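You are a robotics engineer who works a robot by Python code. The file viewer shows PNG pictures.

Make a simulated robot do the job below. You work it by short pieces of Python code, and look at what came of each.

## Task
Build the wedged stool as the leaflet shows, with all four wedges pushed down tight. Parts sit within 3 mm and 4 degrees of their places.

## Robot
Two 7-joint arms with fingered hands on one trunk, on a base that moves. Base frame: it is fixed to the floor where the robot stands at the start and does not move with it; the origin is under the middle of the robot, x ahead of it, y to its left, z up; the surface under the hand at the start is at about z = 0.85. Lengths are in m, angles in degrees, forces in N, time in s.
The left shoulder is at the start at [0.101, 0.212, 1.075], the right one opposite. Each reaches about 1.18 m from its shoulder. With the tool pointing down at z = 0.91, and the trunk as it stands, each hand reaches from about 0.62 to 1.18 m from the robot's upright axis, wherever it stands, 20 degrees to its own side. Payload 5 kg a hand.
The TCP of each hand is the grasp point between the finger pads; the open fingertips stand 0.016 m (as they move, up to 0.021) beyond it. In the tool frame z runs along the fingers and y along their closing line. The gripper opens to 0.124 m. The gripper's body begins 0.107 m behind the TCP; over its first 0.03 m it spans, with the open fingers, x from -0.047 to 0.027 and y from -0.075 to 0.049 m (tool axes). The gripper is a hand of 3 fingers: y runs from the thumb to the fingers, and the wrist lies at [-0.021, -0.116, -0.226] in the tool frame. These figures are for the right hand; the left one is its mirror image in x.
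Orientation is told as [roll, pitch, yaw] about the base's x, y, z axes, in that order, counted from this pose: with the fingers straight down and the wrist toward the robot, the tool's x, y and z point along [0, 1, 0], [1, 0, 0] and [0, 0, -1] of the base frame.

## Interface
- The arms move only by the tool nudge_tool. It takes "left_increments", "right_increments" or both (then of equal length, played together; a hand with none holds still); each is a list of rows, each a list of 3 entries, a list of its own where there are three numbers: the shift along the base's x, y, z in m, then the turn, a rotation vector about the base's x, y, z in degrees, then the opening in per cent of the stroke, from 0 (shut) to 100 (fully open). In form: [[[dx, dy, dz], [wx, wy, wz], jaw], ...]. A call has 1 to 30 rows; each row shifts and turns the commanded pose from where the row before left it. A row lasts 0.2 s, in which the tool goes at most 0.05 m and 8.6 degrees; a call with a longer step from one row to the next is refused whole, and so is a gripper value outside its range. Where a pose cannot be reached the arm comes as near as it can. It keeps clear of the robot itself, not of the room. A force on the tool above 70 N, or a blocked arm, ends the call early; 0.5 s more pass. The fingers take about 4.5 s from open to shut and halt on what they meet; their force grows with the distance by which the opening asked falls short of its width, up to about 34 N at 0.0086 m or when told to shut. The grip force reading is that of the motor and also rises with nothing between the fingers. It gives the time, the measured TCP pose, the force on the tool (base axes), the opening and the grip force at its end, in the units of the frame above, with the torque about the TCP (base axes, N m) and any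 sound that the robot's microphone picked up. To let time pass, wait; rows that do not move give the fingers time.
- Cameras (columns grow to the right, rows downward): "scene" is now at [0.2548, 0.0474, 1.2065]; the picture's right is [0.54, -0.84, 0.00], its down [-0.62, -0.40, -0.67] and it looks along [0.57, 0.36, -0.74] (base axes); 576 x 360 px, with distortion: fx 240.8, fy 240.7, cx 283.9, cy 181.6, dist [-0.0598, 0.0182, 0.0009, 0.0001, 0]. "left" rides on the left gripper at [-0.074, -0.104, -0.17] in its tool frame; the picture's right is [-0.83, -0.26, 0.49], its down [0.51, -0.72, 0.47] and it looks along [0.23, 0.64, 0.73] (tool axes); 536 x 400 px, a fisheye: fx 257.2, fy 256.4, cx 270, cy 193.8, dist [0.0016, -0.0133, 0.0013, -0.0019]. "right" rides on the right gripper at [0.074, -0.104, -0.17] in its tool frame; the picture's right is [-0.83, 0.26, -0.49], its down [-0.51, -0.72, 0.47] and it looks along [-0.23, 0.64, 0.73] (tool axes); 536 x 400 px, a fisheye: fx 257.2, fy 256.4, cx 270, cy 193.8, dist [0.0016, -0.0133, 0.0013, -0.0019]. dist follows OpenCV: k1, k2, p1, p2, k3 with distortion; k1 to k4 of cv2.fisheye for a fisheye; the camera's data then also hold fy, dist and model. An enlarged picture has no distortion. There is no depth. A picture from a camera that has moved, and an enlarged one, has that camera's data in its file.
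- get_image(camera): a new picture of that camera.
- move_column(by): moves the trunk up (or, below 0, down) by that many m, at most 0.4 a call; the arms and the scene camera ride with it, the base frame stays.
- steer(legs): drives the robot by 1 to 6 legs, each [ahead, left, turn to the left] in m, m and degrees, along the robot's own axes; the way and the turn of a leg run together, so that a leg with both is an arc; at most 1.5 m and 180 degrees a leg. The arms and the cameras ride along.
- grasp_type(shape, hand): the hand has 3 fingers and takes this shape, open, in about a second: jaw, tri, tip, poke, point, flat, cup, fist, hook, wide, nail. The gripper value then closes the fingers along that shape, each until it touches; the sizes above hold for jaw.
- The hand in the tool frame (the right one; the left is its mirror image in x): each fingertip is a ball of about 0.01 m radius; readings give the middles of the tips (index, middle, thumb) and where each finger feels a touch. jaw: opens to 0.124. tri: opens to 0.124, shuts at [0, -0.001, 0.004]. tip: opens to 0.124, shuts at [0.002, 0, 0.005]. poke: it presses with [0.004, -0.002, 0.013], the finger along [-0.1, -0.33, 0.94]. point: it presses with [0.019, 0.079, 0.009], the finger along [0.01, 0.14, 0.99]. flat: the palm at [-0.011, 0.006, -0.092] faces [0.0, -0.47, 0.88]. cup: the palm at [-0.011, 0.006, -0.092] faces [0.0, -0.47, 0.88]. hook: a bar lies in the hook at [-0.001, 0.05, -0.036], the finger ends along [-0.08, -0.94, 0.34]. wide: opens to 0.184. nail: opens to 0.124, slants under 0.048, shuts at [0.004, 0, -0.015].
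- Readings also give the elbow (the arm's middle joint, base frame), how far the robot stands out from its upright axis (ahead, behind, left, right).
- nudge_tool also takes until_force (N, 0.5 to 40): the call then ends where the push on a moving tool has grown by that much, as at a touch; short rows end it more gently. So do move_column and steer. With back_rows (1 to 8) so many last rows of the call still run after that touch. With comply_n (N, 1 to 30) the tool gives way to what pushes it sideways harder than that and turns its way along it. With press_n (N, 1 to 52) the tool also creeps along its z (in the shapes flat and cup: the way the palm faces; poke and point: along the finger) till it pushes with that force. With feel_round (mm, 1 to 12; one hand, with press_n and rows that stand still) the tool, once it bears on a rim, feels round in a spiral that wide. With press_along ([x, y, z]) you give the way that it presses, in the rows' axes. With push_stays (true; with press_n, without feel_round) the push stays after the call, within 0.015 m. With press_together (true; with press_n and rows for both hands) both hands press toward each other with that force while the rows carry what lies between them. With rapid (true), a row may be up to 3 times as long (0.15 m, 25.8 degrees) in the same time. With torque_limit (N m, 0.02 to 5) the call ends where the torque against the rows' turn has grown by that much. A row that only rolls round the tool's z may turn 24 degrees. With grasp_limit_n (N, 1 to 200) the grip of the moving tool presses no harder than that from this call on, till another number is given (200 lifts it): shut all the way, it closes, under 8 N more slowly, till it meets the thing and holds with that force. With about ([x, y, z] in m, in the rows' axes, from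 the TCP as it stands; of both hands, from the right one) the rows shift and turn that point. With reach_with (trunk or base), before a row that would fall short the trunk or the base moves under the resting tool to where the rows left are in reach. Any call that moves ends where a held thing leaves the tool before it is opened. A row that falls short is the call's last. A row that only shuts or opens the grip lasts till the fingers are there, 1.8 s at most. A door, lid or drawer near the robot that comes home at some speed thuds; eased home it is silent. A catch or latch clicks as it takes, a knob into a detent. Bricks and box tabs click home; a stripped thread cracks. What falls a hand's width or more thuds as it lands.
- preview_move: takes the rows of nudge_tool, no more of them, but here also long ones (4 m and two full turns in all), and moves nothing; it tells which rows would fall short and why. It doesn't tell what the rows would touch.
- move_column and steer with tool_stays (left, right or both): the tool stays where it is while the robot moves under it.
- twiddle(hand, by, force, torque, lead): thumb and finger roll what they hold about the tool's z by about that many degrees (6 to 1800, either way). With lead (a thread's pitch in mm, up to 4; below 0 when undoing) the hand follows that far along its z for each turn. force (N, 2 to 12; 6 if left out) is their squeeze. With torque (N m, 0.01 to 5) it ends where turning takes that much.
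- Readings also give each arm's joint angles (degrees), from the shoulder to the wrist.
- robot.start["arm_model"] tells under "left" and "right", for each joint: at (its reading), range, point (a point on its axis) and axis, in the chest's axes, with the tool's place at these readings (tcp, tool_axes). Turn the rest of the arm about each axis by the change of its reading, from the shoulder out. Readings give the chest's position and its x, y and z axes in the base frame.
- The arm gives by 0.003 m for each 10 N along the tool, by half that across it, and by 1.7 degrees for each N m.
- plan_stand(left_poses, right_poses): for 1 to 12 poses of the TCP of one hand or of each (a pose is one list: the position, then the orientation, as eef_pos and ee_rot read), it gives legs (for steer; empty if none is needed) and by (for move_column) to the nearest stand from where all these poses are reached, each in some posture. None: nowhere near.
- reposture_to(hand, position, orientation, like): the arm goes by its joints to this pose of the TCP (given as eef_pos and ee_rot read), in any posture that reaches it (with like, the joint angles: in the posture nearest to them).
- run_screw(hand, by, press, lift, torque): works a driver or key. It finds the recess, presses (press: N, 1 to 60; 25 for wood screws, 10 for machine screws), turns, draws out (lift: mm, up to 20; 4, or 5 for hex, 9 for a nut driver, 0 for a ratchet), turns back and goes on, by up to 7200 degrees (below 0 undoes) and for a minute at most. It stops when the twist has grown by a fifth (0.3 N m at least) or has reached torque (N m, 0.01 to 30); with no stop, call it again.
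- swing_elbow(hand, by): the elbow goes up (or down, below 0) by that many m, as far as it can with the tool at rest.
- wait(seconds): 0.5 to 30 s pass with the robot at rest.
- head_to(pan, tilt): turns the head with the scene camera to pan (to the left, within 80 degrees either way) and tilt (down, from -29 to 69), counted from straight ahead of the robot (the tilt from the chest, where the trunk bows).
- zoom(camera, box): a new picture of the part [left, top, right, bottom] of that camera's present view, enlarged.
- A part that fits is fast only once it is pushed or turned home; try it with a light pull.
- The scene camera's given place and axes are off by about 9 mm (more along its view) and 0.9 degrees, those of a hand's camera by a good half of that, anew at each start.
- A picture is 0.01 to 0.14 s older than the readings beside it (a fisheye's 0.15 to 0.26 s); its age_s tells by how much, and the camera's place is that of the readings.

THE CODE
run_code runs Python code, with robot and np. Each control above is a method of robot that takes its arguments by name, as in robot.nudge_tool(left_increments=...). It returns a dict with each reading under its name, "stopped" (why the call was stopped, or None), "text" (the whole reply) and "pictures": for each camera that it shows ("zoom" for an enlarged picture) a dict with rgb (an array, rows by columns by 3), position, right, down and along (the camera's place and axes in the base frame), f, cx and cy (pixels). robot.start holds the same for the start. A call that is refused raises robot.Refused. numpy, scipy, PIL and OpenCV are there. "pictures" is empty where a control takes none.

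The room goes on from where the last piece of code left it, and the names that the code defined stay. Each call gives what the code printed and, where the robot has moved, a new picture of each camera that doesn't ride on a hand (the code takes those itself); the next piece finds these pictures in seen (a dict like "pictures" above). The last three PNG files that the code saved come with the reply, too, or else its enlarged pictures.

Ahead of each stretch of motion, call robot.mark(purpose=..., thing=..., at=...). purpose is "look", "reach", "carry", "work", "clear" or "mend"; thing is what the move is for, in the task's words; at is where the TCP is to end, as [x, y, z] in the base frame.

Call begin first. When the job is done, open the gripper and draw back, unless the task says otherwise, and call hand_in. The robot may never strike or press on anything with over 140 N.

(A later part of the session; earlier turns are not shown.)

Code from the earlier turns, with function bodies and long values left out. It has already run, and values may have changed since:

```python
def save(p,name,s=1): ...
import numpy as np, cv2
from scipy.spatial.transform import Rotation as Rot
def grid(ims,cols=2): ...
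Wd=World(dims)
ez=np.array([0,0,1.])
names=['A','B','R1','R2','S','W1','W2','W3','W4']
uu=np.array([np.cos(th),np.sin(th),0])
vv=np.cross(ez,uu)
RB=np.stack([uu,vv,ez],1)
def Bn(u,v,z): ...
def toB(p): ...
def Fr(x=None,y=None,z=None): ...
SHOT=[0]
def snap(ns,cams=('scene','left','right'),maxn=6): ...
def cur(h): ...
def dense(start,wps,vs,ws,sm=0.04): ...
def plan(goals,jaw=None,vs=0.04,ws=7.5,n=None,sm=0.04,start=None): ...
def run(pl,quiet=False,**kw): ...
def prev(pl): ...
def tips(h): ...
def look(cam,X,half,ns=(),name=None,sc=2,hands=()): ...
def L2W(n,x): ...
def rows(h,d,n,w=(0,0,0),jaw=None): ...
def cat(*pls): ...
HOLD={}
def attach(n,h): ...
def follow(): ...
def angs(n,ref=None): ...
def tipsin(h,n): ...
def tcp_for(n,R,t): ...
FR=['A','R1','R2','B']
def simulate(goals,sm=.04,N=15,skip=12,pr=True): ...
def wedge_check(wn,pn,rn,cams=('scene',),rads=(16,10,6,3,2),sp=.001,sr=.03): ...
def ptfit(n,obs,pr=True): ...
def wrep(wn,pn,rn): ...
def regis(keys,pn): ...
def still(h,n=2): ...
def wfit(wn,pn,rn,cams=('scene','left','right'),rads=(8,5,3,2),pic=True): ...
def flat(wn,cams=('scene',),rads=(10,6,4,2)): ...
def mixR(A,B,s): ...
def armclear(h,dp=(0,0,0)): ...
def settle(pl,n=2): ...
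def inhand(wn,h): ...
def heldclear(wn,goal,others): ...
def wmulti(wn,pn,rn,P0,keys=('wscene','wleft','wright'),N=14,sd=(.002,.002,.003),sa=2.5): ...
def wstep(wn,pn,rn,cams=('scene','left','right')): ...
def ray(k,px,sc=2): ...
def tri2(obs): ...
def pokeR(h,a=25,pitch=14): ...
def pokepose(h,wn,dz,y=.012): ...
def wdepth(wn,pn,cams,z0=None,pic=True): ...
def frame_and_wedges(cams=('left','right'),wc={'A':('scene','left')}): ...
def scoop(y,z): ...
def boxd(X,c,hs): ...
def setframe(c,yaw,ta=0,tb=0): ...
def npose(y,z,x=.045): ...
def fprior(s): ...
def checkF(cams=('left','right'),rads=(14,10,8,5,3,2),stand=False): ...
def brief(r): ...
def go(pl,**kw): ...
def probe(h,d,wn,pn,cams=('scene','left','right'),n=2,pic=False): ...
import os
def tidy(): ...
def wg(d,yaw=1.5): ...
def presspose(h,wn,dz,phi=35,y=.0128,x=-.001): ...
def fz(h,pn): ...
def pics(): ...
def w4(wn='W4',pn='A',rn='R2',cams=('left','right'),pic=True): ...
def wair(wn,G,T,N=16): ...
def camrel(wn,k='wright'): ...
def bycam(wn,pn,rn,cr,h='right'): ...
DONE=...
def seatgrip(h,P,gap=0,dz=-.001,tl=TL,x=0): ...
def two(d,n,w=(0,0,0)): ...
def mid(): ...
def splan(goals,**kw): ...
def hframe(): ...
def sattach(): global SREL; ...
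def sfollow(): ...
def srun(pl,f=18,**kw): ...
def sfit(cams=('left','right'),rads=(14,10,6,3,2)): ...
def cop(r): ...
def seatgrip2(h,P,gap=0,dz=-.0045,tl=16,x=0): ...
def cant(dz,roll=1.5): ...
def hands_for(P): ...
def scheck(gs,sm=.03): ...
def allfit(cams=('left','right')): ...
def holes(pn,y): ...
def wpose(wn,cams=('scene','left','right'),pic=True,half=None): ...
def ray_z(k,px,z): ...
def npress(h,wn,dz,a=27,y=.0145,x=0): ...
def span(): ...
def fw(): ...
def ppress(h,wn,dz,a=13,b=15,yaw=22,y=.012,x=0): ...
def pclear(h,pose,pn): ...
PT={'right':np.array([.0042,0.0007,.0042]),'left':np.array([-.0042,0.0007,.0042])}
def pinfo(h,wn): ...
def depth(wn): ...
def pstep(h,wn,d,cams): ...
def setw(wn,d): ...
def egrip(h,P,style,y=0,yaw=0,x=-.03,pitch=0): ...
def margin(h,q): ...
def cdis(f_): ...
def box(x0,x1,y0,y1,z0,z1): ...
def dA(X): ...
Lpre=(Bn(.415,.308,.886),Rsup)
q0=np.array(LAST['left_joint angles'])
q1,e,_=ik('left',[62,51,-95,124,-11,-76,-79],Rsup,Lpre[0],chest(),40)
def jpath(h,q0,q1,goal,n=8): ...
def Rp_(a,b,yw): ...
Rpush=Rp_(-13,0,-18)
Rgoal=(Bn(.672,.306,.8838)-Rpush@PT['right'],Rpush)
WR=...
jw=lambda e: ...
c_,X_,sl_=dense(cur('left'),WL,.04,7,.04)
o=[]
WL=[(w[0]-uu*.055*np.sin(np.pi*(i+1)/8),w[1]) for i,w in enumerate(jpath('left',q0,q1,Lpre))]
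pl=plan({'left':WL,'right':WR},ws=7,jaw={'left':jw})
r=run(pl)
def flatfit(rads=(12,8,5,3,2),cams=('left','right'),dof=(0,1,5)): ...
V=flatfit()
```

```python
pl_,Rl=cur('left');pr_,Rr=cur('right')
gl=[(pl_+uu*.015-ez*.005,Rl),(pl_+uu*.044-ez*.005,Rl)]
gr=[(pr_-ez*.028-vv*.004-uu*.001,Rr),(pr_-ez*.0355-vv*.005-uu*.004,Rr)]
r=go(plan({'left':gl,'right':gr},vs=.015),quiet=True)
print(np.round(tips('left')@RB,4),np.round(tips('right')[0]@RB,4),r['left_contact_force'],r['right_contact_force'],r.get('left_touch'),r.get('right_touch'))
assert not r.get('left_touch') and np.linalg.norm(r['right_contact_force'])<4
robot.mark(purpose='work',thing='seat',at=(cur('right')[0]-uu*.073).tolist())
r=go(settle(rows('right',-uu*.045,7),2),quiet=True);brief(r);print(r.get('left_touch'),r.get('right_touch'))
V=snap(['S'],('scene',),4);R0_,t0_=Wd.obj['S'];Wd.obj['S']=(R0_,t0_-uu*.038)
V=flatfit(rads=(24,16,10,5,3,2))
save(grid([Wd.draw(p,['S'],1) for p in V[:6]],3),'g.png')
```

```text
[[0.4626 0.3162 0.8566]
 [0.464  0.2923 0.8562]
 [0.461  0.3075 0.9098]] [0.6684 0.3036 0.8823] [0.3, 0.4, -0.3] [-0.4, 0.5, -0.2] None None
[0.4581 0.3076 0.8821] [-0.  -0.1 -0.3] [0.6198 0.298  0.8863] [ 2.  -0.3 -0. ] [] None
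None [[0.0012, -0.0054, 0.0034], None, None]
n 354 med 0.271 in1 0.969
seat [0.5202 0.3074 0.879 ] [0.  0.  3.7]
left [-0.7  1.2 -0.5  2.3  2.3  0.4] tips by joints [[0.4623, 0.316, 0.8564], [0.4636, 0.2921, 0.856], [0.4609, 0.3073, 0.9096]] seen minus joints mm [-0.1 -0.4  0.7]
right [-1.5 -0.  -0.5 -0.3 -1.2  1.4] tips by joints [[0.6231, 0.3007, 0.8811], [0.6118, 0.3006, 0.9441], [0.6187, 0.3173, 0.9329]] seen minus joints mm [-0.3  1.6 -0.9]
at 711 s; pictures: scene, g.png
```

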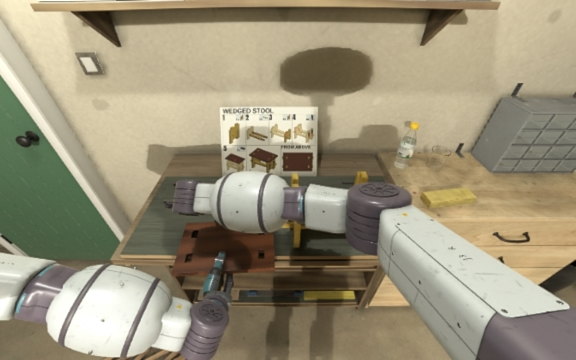

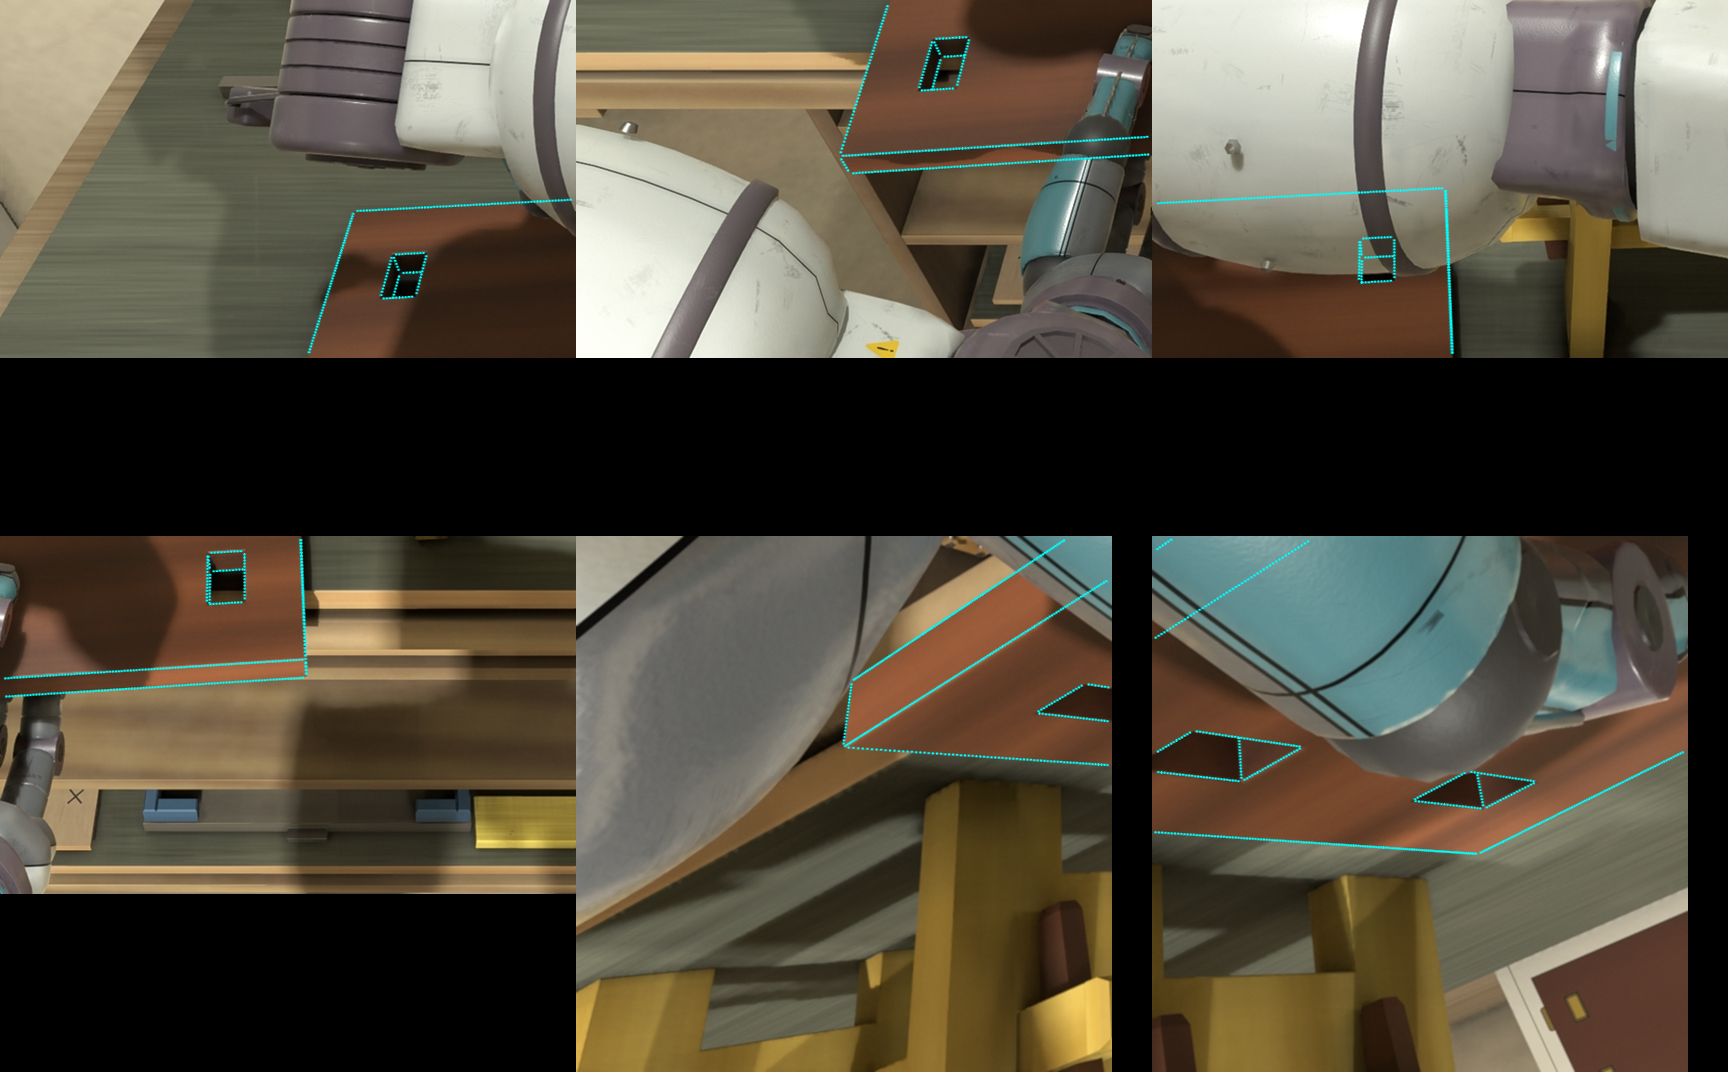

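```python
r=go(settle({**rows('right',-uu*.026+vv*.003+ez*.0005,5),**rows('left',ez*.0015+uu*.002,5)},2),quiet=True);brief(r);print(r.get('left_touch'),r.get('right_touch'))
R0_,t0_=Wd.obj['S'];Wd.obj['S']=(R0_,t0_-uu*.026)
V=flatfit(rads=(24,16,10,5,3,2));print(np.round(tipsin('left','S'),4));armclear('right')
save(grid([Wd.draw(p,['S'],1) for p in V[:6]],3),'g.png')
```

```text
[0.4615 0.3086 0.8828] [ 0.1 -0.3 -0.4] [0.5952 0.3017 0.8865] [ 1.2 -0.2  0.1] [] None
None [[0.0017, -0.0052, 0.0038], None, None]
n 367 med 0.295 in1 0.935
seat [0.494  0.3092 0.879 ] [0.   0.   4.58]
left [ 0.5  0.3 -1.5  3.5  1.   2.3] tips by joints [[0.4656, 0.3171, 0.8571], [0.467, 0.2932, 0.8567], [0.4643, 0.3083, 0.9103]] seen minus joints mm [-0.9  1.2  0.7]
right [-0.9 -1.1 -0.6 -2.2  0.2  3.4] tips by joints [[0.5985, 0.3044, 0.8813], [0.5872, 0.3042, 0.9443], [0.5941, 0.321, 0.9331]] seen minus joints mm [0.2 1.3 0. ]
[[-0.0277  0.0101 -0.0219]
 [-0.0282 -0.0138 -0.0223]
 [-0.0297  0.0015  0.0313]]
right frame 0.054 table 0.094 leaflet 0.247
at 712 s; pictures: scene, g.png
```

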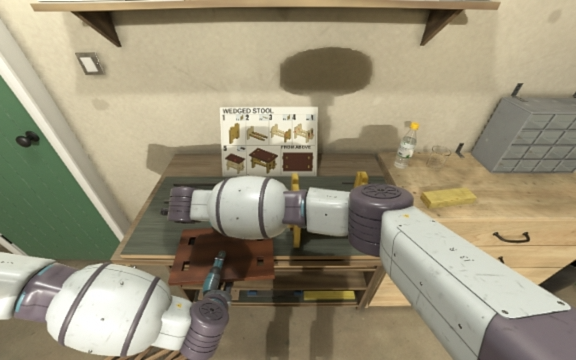

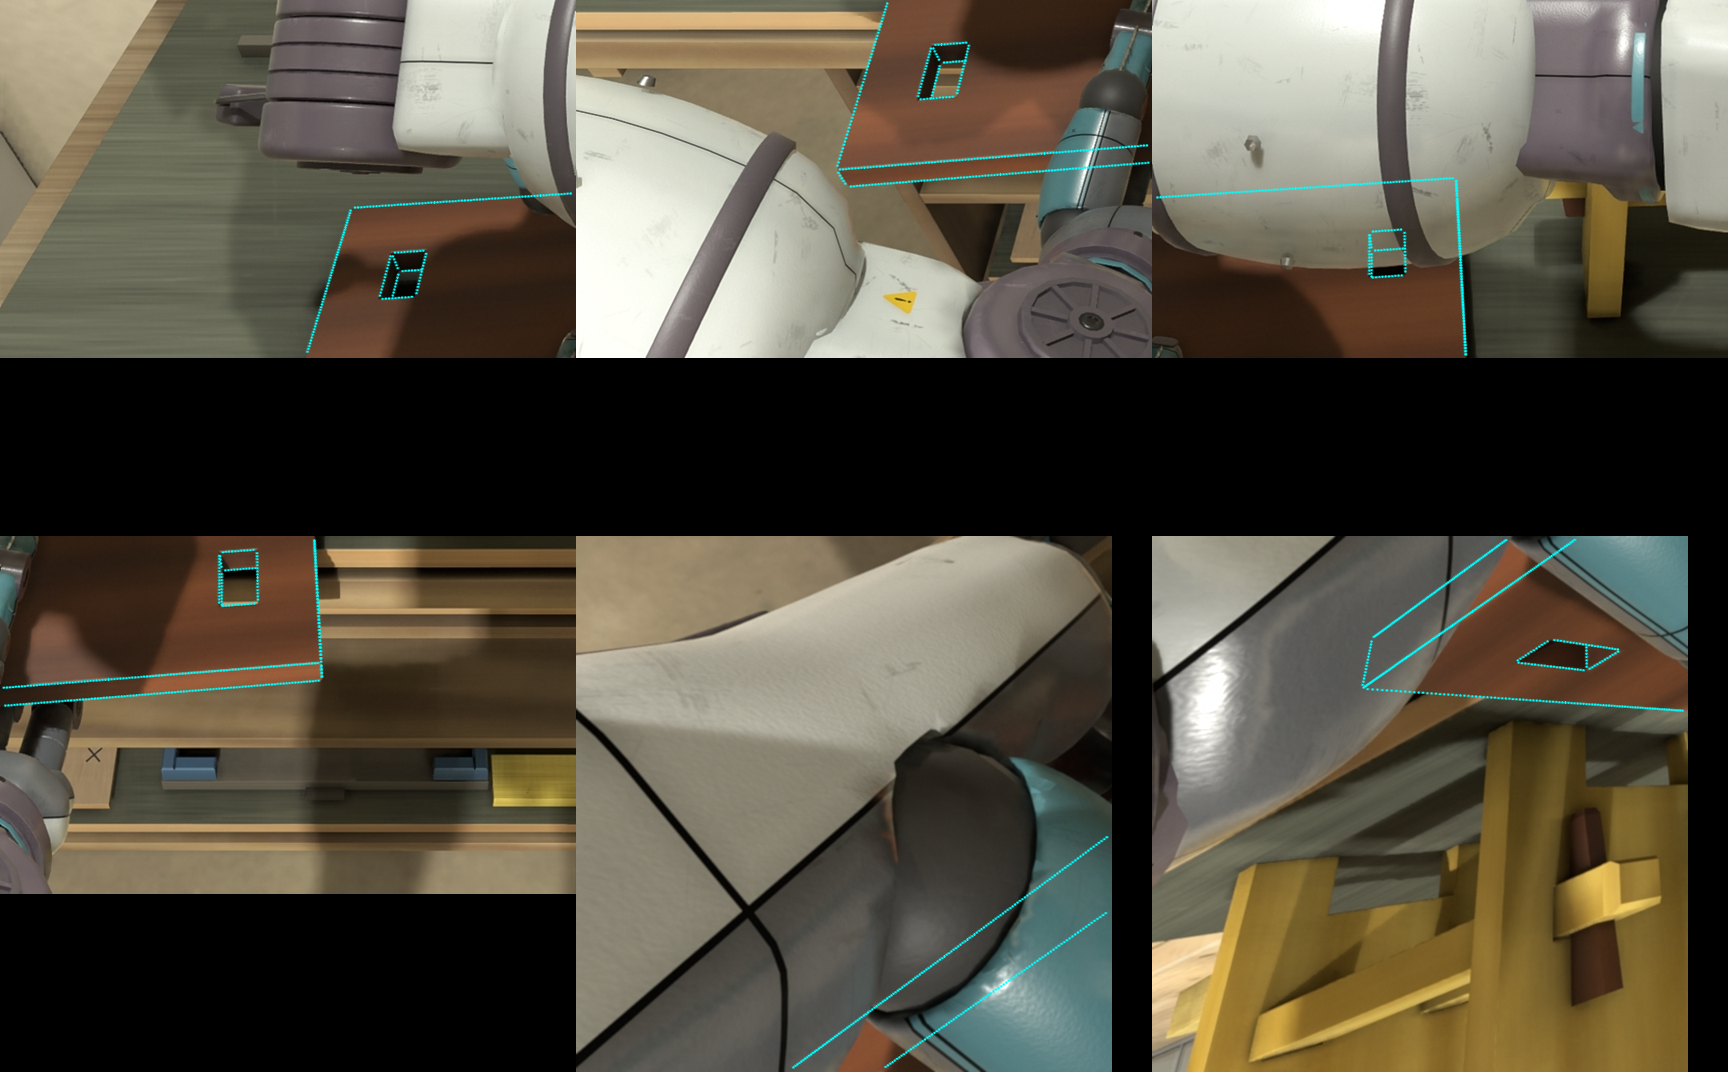

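```python
robot.mark(purpose='reach',thing='seat',at=(cur('left')[0]+uu*.004-ez*.003).tolist())
pl=cat(rows('left',uu*.003+ez*.001,1,jaw=0),rows('left',uu*.001-ez*.001,1,jaw=0),rows('left',-ez*.003,2,jaw=0),rows('left',[0,0,0],3,jaw=0))
pl.update(cat(rows('right',[0,0,0],3),rows('right',uu*.008+ez*.003,1),rows('right',uu*.012+ez*.04,3)))
r=run(pl,grasp_limit_n=200);print(r['left_fingertips'])
V=flatfit(dof=(0,1,2,3,4,5));print(np.round(tipsin('left','S'),4))
save(grid([Wd.draw(p,['S'],1) for p in V[:4]],2),'g.png')
```

```text
left uvz [0.4655 0.3083 0.8822] rot [163.7, 89.9, -3.9] F [1.3 0.1 3. ] M [-0.02 -0.05 -0.03] gap 0.0158 gf 34.1 q [79.0, 48.6, -122.4, 126.0, -10.2, -76.6, -66.5] elb [0.24 0.67 1.22]
right uvz [0.6131 0.3013 0.929 ] rot [-12.0, -3.7, -5.2] F [-0.1  0.  -0.2] M [-0.01  0.03 -0.03] gap 0.0 gf 0.0 q [81.4, 0.3, -91.4, 77.7, 31.3, -99.5, 91.2] elb [ 0.38 -0.06  1.2 ]
   | left_touch: [[-0.0076, 0.0133, 0.0043], [0.0153, 0.0126, 0.0037], [0.0001, -0.0049, 0.0033]]
   | left joints allow a turn about the tool's z of: [60.0, -240.0]
   | right joints allow a turn about the tool's z of: [70.0, -170.0]
[[-0.0076, 0.0193, 0.0044], [0.0149, 0.0199, 0.0044], [0.0007, -0.0116, 0.0035]]
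n 435 med 0.245 in1 0.979
seat [0.4939 0.3094 0.8789] [ 0.03 -3.78  4.66]
left [-2.  -0.8  0.4 -3.9 10.3  4. ] tips by joints [[0.4699, 0.3159, 0.8629], [0.47, 0.2934, 0.8623], [0.469, 0.3076, 0.8938]] seen minus joints mm [ 0.3  0.  -0.1]
right [-0.8  0.6 -0.7  2.5 -1.4  6. ] tips by joints [[0.6155, 0.3039, 0.9244], [0.6054, 0.3038, 0.9869], [0.6126, 0.3218, 0.9755]] seen minus joints mm [-0.4  1.3 -0.5]
[[-0.0244  0.0085 -0.0144]
 [-0.0262 -0.014  -0.0149]
 [-0.0239  0.0002  0.0165]]
at 714 s; pictures: scene, g.png
```

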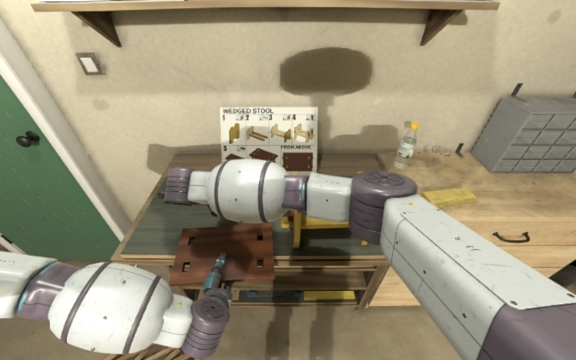

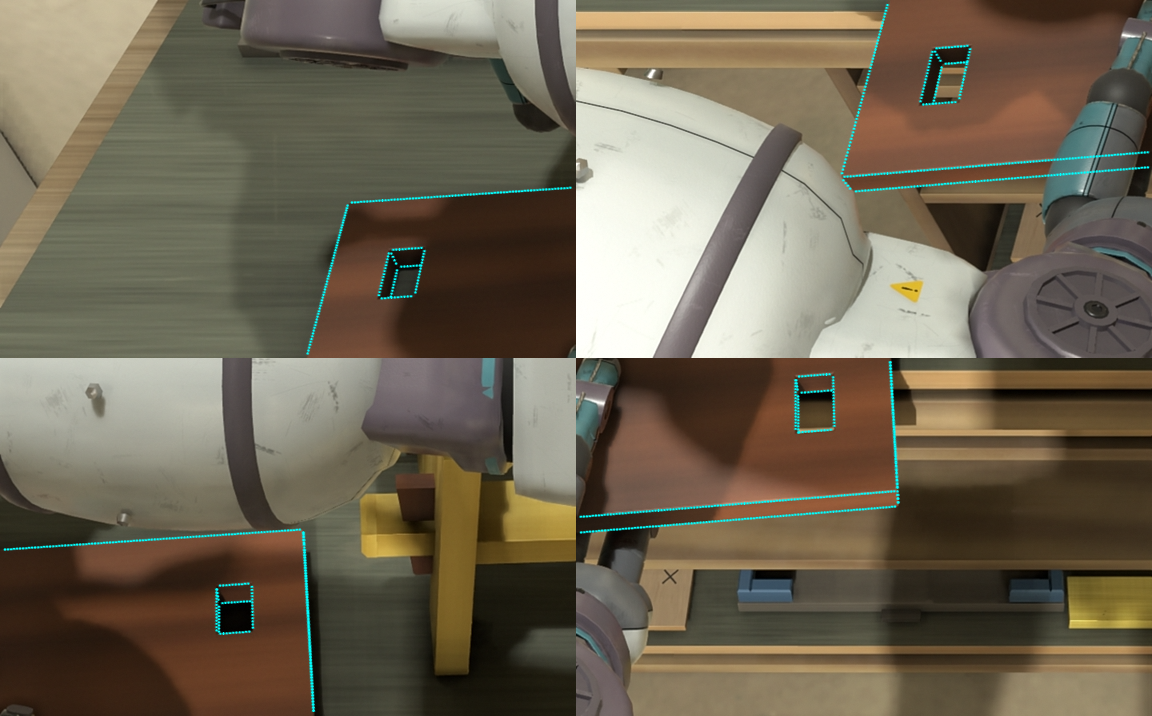

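```python
attach('S','left');print(HOLD.keys())
Rw_=Rp_(8,10,35);pr_,Rr=cur('right')
WR=[(Bn(.61,.26,1.06),mixR(Rr,Rw_,.1)),(Bn(.58,.08,1.14),mixR(Rr,Rw_,.45)),(Bn(.58,-.1,1.14),mixR(Rr,Rw_,.75)),(Bn(.60,-.235,1.115),Rw_)]
simulate({'right':WR},N=30)
pl=plan({'right':WR},vs=.038);n=len(pl['right_increments']);prev(pl)
pl.update(cat(still('left',n-5),rows('left',ez*.02,5)))
robot.mark(purpose='carry',thing='seat',at=Bn(.578,-.024,1.055).tolist())
r=run(settle(pl,3));print(r['left_fingertips']);follow()
V=flatfit(dof=(0,1,2,3,4,5),cams=('left',),rads=(24,16,10,5,3,2));print(np.round(tipsin('left','S'),4))
save(grid([Wd.draw(p,['S'],1) for p in V[:4]],2),'g.png')
```

```text
dict_keys(['S'])
L err 0.000 fingers 0.184 arm 0.229 table 0.082 leaflet 0.369 | R err 0.000 fingers 0.052 arm 0.072 table 0.137 leaflet 0.252 | hands 0.100 {'left': [79, 49, -122, 126, -10, -76, -67], 'right': [82, 75, -75, 104, 100, -38, -12]}
20 rows: every row is in reach
right fingertips at the last pose, as now bent (base frame): [[0.635, -0.096, 1.114], [0.639, -0.126, 1.169], [0.623, -0.11, 1.165]]
right uvz [ 0.6016 -0.2343  1.1157] rot [6.6, -14.9, 45.7] F [ 0.5  1.1 -1. ] M [-0.01  0.    0.04] gap 0.0 gf 0.1 q [82.1, 75.1, -74.9, 104.0, 99.6, -37.2, -11.2] elb [ 0.08 -0.54  1.32]
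left uvz [0.4648 0.3087 0.9009] rot [18.6, 89.8, -149.0] F [ 0.4 -0.1 -6. ] M [0.02 0.17 0.  ] gap 0.0157 gf 33.8 q [81.1, 49.3, -122.6, 128.1, -8.5, -77.3, -67.3] elb [0.23 0.68 1.23]
   | left_mean force: [0.11, 0.2, -5.77]
   | left_touch: [[-0.0081, 0.0126, 0.0039], [0.0159, 0.0127, 0.0043], [-0.0001, -0.005, 0.0029]]
   | right_mean force: [0.01, -0.25, -0.13]
   | left joints allow a turn about the tool's z of: [60.0, -250.0]
   | right joints allow a turn about the tool's z of: [170.0, -170.0]
[[-0.0066, 0.0185, 0.0042], [0.016, 0.02, 0.0041], [0.0007, -0.0116, 0.0035]]
n 454 med 0.212 in1 0.982
seat [0.4936 0.3089 0.8957] [-0.98 -0.73  4.21]
left [-1.4  1.2  0.5  0.3  5.2  1.3] tips by joints [[0.4689, 0.3153, 0.8824], [0.4688, 0.2927, 0.8809], [0.4683, 0.308, 0.9125]] seen minus joints mm [ 0.8 -0.9  0.4]
[[-0.0243  0.0084 -0.0129]
 [-0.0261 -0.0141 -0.0148]
 [-0.0251  0.0007  0.0171]]
at 720 s; pictures: scene, g.png
```

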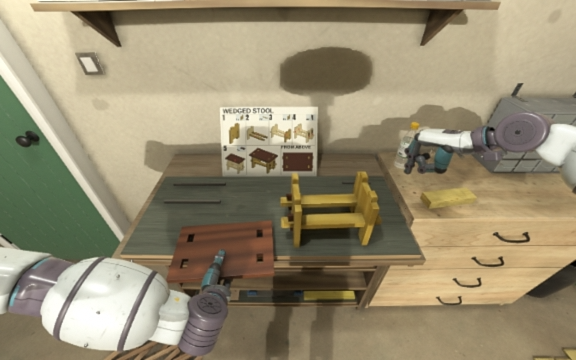

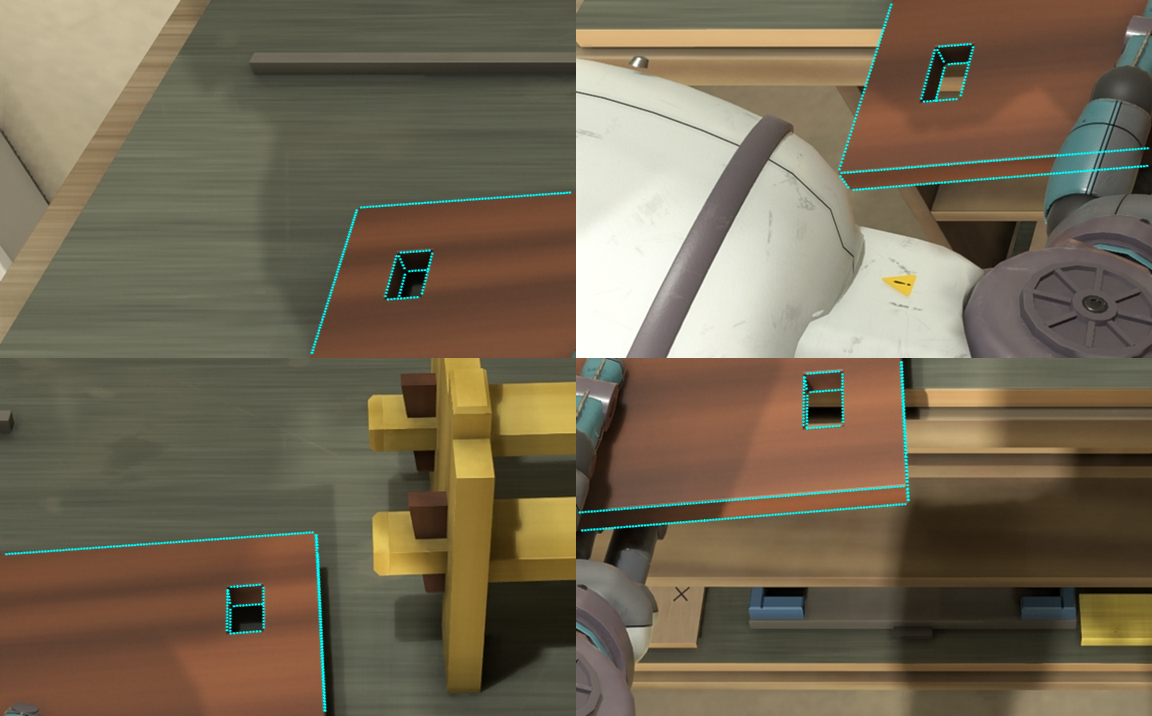

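```python
attach('S','left');fw()
im=wpose('W4',('scene',),pic=False)+wpose('W1',('scene',),pic=False)+wpose('W2',('right',),pic=False,half={'right':24})+wpose('W3',('right',),pic=False,half={'right':24})
save(grid(im,2),'g.png')
def seat_goal(dz):
    T_=np.array([L2W(pn,[x,0,.19]) for pn in 'AB' for x in (-.045,.045)]);y=T_[:2].mean(0)-T_[2:].mean(0);y[2]=0;y/=np.linalg.norm(y)
    return Fr(y=y,z=ez),T_.mean(0)+ez*(.009+dz)
Rg,tg=seat_goal(.013);R0_=Wd.obj['S'][0]
SG=[(mixR(R0_,Rg,.1),Bn(.497,.315,.965)),(mixR(R0_,Rg,.4),Bn(.555,.315,1.08)),(mixR(R0_,Rg,.7),Bn(.59,.25,1.138)),(Rg,Bn(.606,.035,1.14)),(Rg,tg+ez*.035+vv*.008),(Rg,tg)]
WL=[tcp_for('S',*g) for g in SG];simulate({'left':WL},N=40,sm=.03);heldclear('S',WL,FR+DONE)
pl=plan({'left':WL},vs=.024,sm=.03);prev(pl)
```

```text
n 5455 med 0.314 in1 0.907
('left', 299) [-0.8  0.4  0.7 -2.1  3.4 -0.1]
('right', 299) [-0.3  1.   0.5  0.   2.3 -2.2]
A [0.6029 0.0877 0.8701] [ 0.09 -0.18  1.92] B [ 0.6104 -0.1334  0.8702] [-0.9  -0.2   1.88]
R1 shoulder gaps mm [0.1 0.4] vs A [-0.23 -0.33 -0.01]
R2 shoulder gaps mm [0.  0.5] vs A [-0.22 -0.15 -0.01]
tenon spacing mm [np.float64(218.1), np.float64(218.1)]
W4 tip edge vs slot mm [ -0.6  -0.1 -47. ] head [ 0.6 -0.1 23. ] ang [0.02 1.01 0.04]
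W1 tip edge vs slot mm [ -0.8  -0.4 -46.9] head [ 0.5 -0.3 23.1] ang [-0.09  1.08  0.02]
W2 tip edge vs slot mm [  0.2  -0.  -48. ] head [-0.4  0.2 22. ] ang [-0.2  -0.55 -0.07]
W3 tip edge vs slot mm [ -0.4  -0.2 -48.2] head [ 0.8 -0.2 21.8] ang [-0.02  1.01 -0.15]
L err 0.000 fingers 0.033 arm 0.079 table 0.085 leaflet 0.372 | R err 0.000 fingers 0.096 arm 0.173 table 0.321 leaflet 0.415 | hands 0.171 {'left': [98, 11, -106, 111, 29, -89, -74], 'right': [82, 75, -75, 104, 100, -37, -11]}
held clearance [0.045 0.032 0.034 0.041 0.059 0.07  0.068 0.063 0.058 0.059 0.066 0.07  0.07  0.075 0.085 0.08  0.081 0.068 0.057 0.039 0.014]
27 rows: every row is in reach
left fingertips at the last pose, as now bent (base frame): [[0.57, 0.11, 1.069], [0.575, 0.088, 1.067], [0.571, 0.103, 1.1]]
at 720 s; pictures: scene, g.png
```

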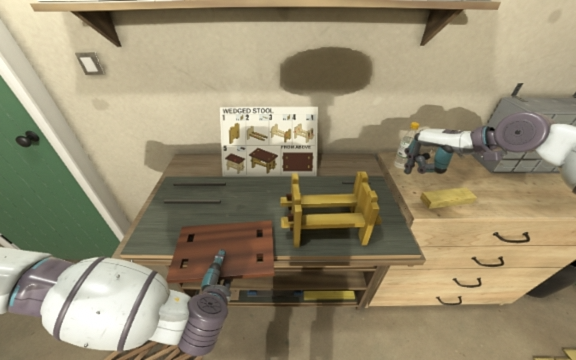

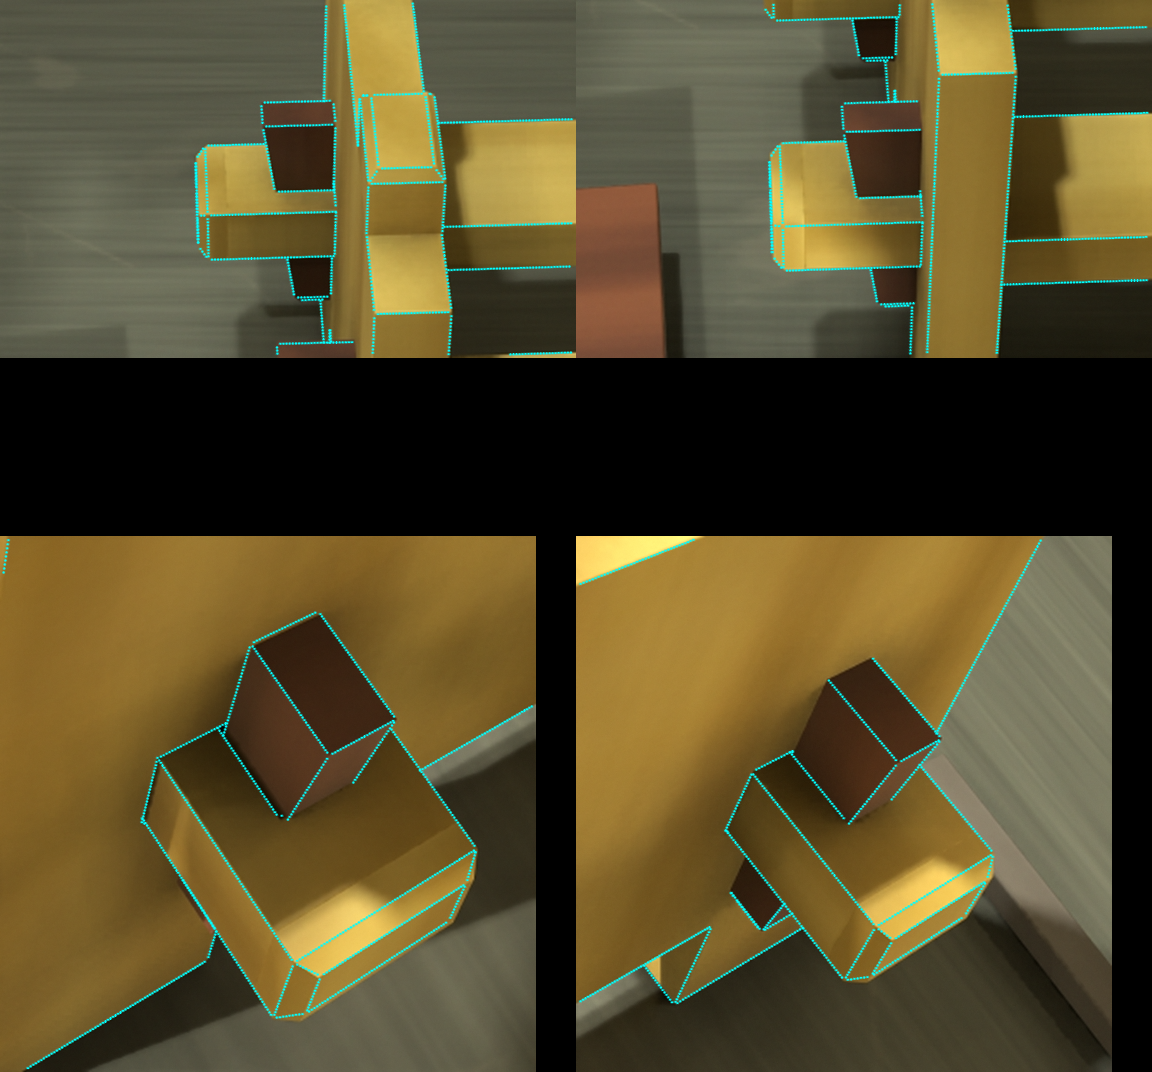

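```python
r=run(settle(pl,2));follow();print(r['left_fingertips'])
V=allfit();span();attach('S','left');print(np.round(tipsin('left','S'),4));holes('A',.11);holes('B',-.11)
save(cv2.resize(grid([Wd.draw(p,FR+['S'],1) for p in V[:20]],5),None,fx=.65,fy=.65,interpolation=cv2.INTER_AREA),'g.png')
```

```text
left uvz [ 0.5784 -0.0213  1.0876] rot [-59.5, 88.8, 130.5] F [ 0.1  0.7 -6.4] M [ 0.02  0.18 -0.01] gap 0.0156 gf 33.7 q [97.4, 11.0, -106.1, 110.9, 28.9, -89.0, -74.0] elb [0.4  0.39 1.32]
   | left_mean force: [-0.05, 0.09, -6.64]
   | left_touch: [[-0.0072, 0.0128, 0.0034], [0.0153, 0.0134, 0.004], [0.0007, -0.0047, 0.0025]]
   | right_mean force: [0.19, -0.28, -0.09]
   | left joints allow a turn about the tool's z of: [90.0, -130.0]
[[-0.0066, 0.0185, 0.0042], [0.016, 0.02, 0.0041], [0.0008, -0.013, 0.0026]]
n 3513 med 0.247 in1 0.918
('left', 304) [-0.2  0.6  0.4  0.   4.8  0.1]
('right', 304) [-0.5  0.7 -0.1 -2.1  2.5 -0.7]
A [0.6027 0.0875 0.8702] [ 0.1  -0.06  1.89] B [ 0.6102 -0.1335  0.8703] [-0.94 -0.12  1.78] S [ 0.6062 -0.0224  1.0836] [0.32 0.34 1.37] R1,R2 vs A [-0.12  0.2   0.08] [-0.13  0.35 -0.07]
tenon spacing mm [np.float64(217.8), np.float64(218.0)]
[[-0.0232  0.0083 -0.0146]
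 [-0.0248 -0.0142 -0.0164]
 [-0.0252  0.0006  0.0168]]
A [array([ -0.9,  -0.9, -15.4]), array([ -0.9,  -0.1, -14.7])]
B [array([  1.1,   1.5, -14.1]), array([  1.1,   2.2, -13.4])]
at 725 s; pictures: scene, g.png
```

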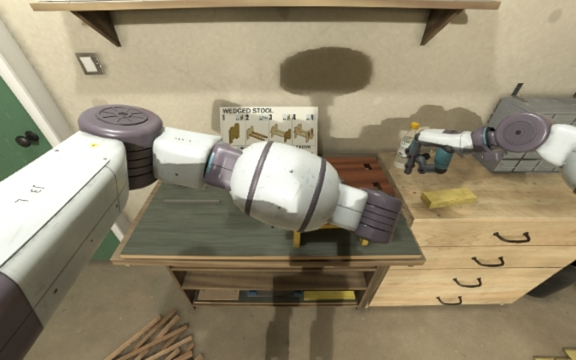

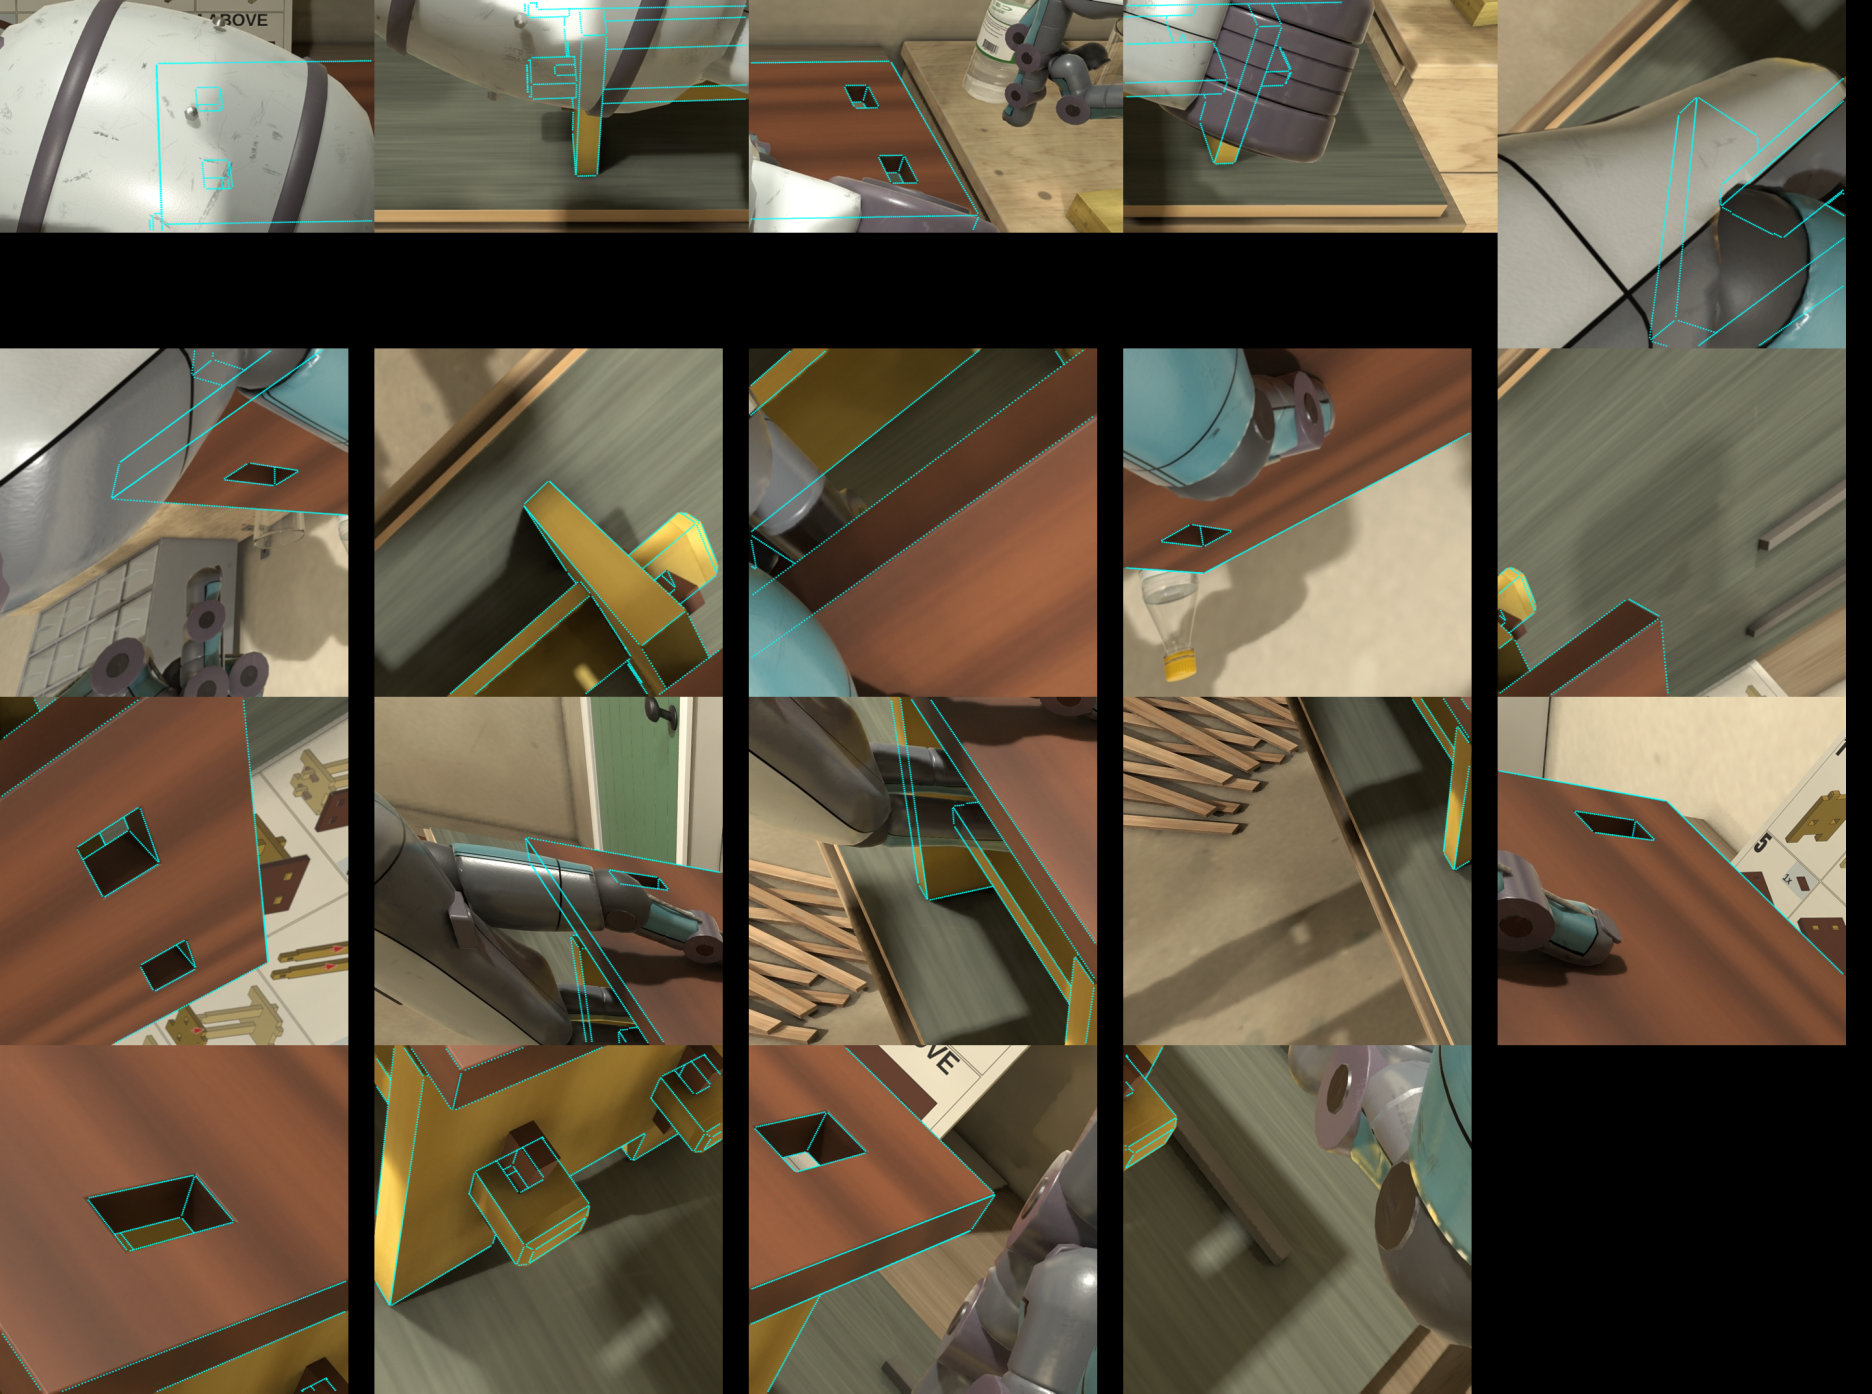

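```python
def seat_move(dz,n=3,**kw):
    g=tcp_for('S',*seat_goal(dz));p,R=cur('left')
    r=run(settle(rows('left',g[0]-p,n,w=np.degrees(Rot.from_matrix(g[1]@R.T).as_rotvec())),3),quiet=True,**kw);follow();brief(r);print('M',np.round(toB(r['left_moment']),2));return r
def seat_check():
    V=allfit();span();attach('S','left');holes('A',.11);holes('B',-.11);return V
r=seat_move(.003);V=seat_check()
im=[look('left',L2W('S',[-.045,.11,0]),36,FR+['S'],sc=1),look('right',L2W('S',[-.045,-.11,0]),36,FR+['S'],sc=1),look('scene',L2W('S',[0,-.11,0]),24,FR+['S'],sc=1)];save(grid(im,3),'g.png')
```

```text
[ 0.5762 -0.0207  1.0757] [ 0.1 -0.1 -6.1] [ 0.6002 -0.2345  1.1149] [-0.  -0.1 -0.1] [] None
M [-0.    0.18  0.01]
n 3429 med 0.236 in1 0.926
('left', 305) [0.2 1.5 0.8 0.1 3.  1.3]
('right', 305) [-0.6  0.3 -0.4 -3.   2.9 -1.2]
A [0.6028 0.0871 0.8702] [-0.03 -0.05  1.82] B [ 0.6099 -0.1338  0.8709] [-0.98 -0.1   1.82] S [ 0.606  -0.0213  1.0718] [-0.29  0.2   1.78] R1,R2 vs A [-0.16  0.25  0.07] [-0.14  0.3  -0.09]
tenon spacing mm [np.float64(218.1), np.float64(218.1)]
A [array([-0. , -1.4, -2.3]), array([-0. , -1.3, -1.9])]
B [array([ 0.2,  0.7, -2.8]), array([ 0.2,  0.8, -2.3])]
at 728 s; pictures: scene, g.png
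```

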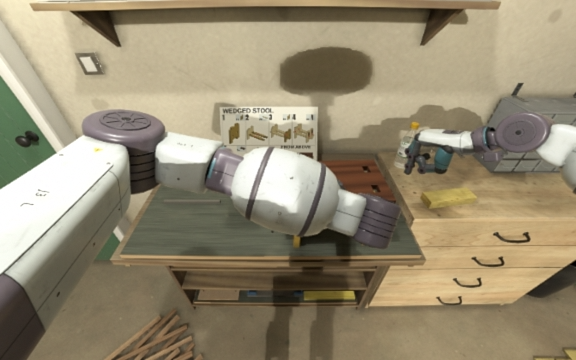

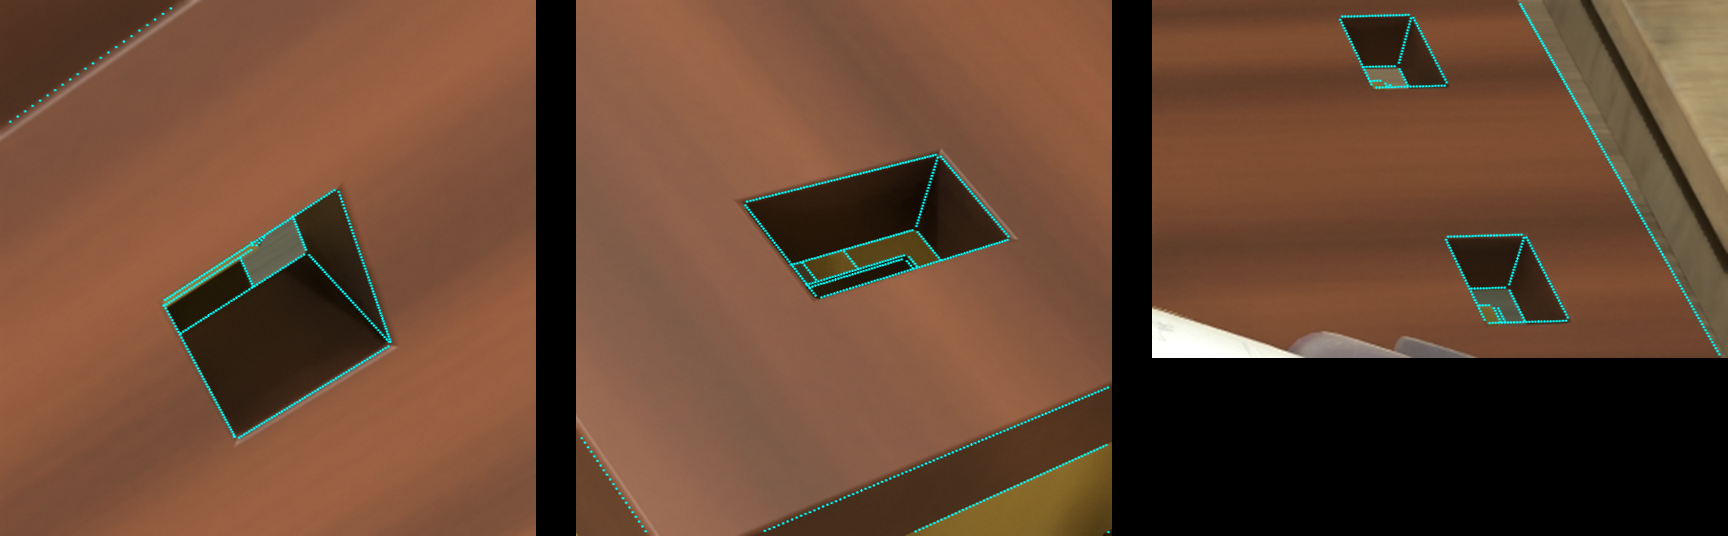

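```python
r=run(settle(rows('left',-ez*.009-vv*.0002,4),3),quiet=True);follow();brief(r);print('M',np.round(toB(r['left_moment']),2),r['left_fingertips'])
V=seat_check()
def hv(): im=[look('left',L2W('S',[-.045,.11,0]),36,FR+['S'],sc=1),look('right',L2W('S',[-.045,-.11,0]),36,FR+['S'],sc=1),look('scene',L2W('S',[0,-.11,0]),24,FR+['S'],sc=1)];save(grid(im,3),'g.png')
hv()
```

```text
[ 0.5763 -0.0202  1.0698] [1.7 0.8 2.1] [ 0.5994 -0.2339  1.1142] [-0.2  0.1  0.2] [] None
M [-0.02  0.04  0.04] [[-0.0069, 0.0183, 0.0047], [0.0161, 0.0196, 0.0034], [0.001, -0.0136, 0.0031]]
n 3398 med 0.256 in1 0.907
('left', 306) [ 0.3  0.8  0.8 -0.   3.1  1.2]
('right', 306) [-0.5  0.8  0.1 -2.7  2.9 -1.1]
A [0.6031 0.0869 0.8702] [-0.   -0.15  1.64] B [ 0.61   -0.1343  0.8707] [-1.48  0.02  1.84] S [ 0.6057 -0.0214  1.0667] [-0.22 -0.02  1.88] R1,R2 vs A [-0.13  0.24  0.25] [-0.01  0.35  0.09]
tenon spacing mm [np.float64(216.8), np.float64(216.5)]
A [array([ 0.5, -1.5,  2.8]), array([ 0.5, -1.9,  3. ])]
B [array([0.8, 1.9, 2.6]), array([0.8, 1.9, 2.5])]
at 729 s; pictures: scene, g.png
```

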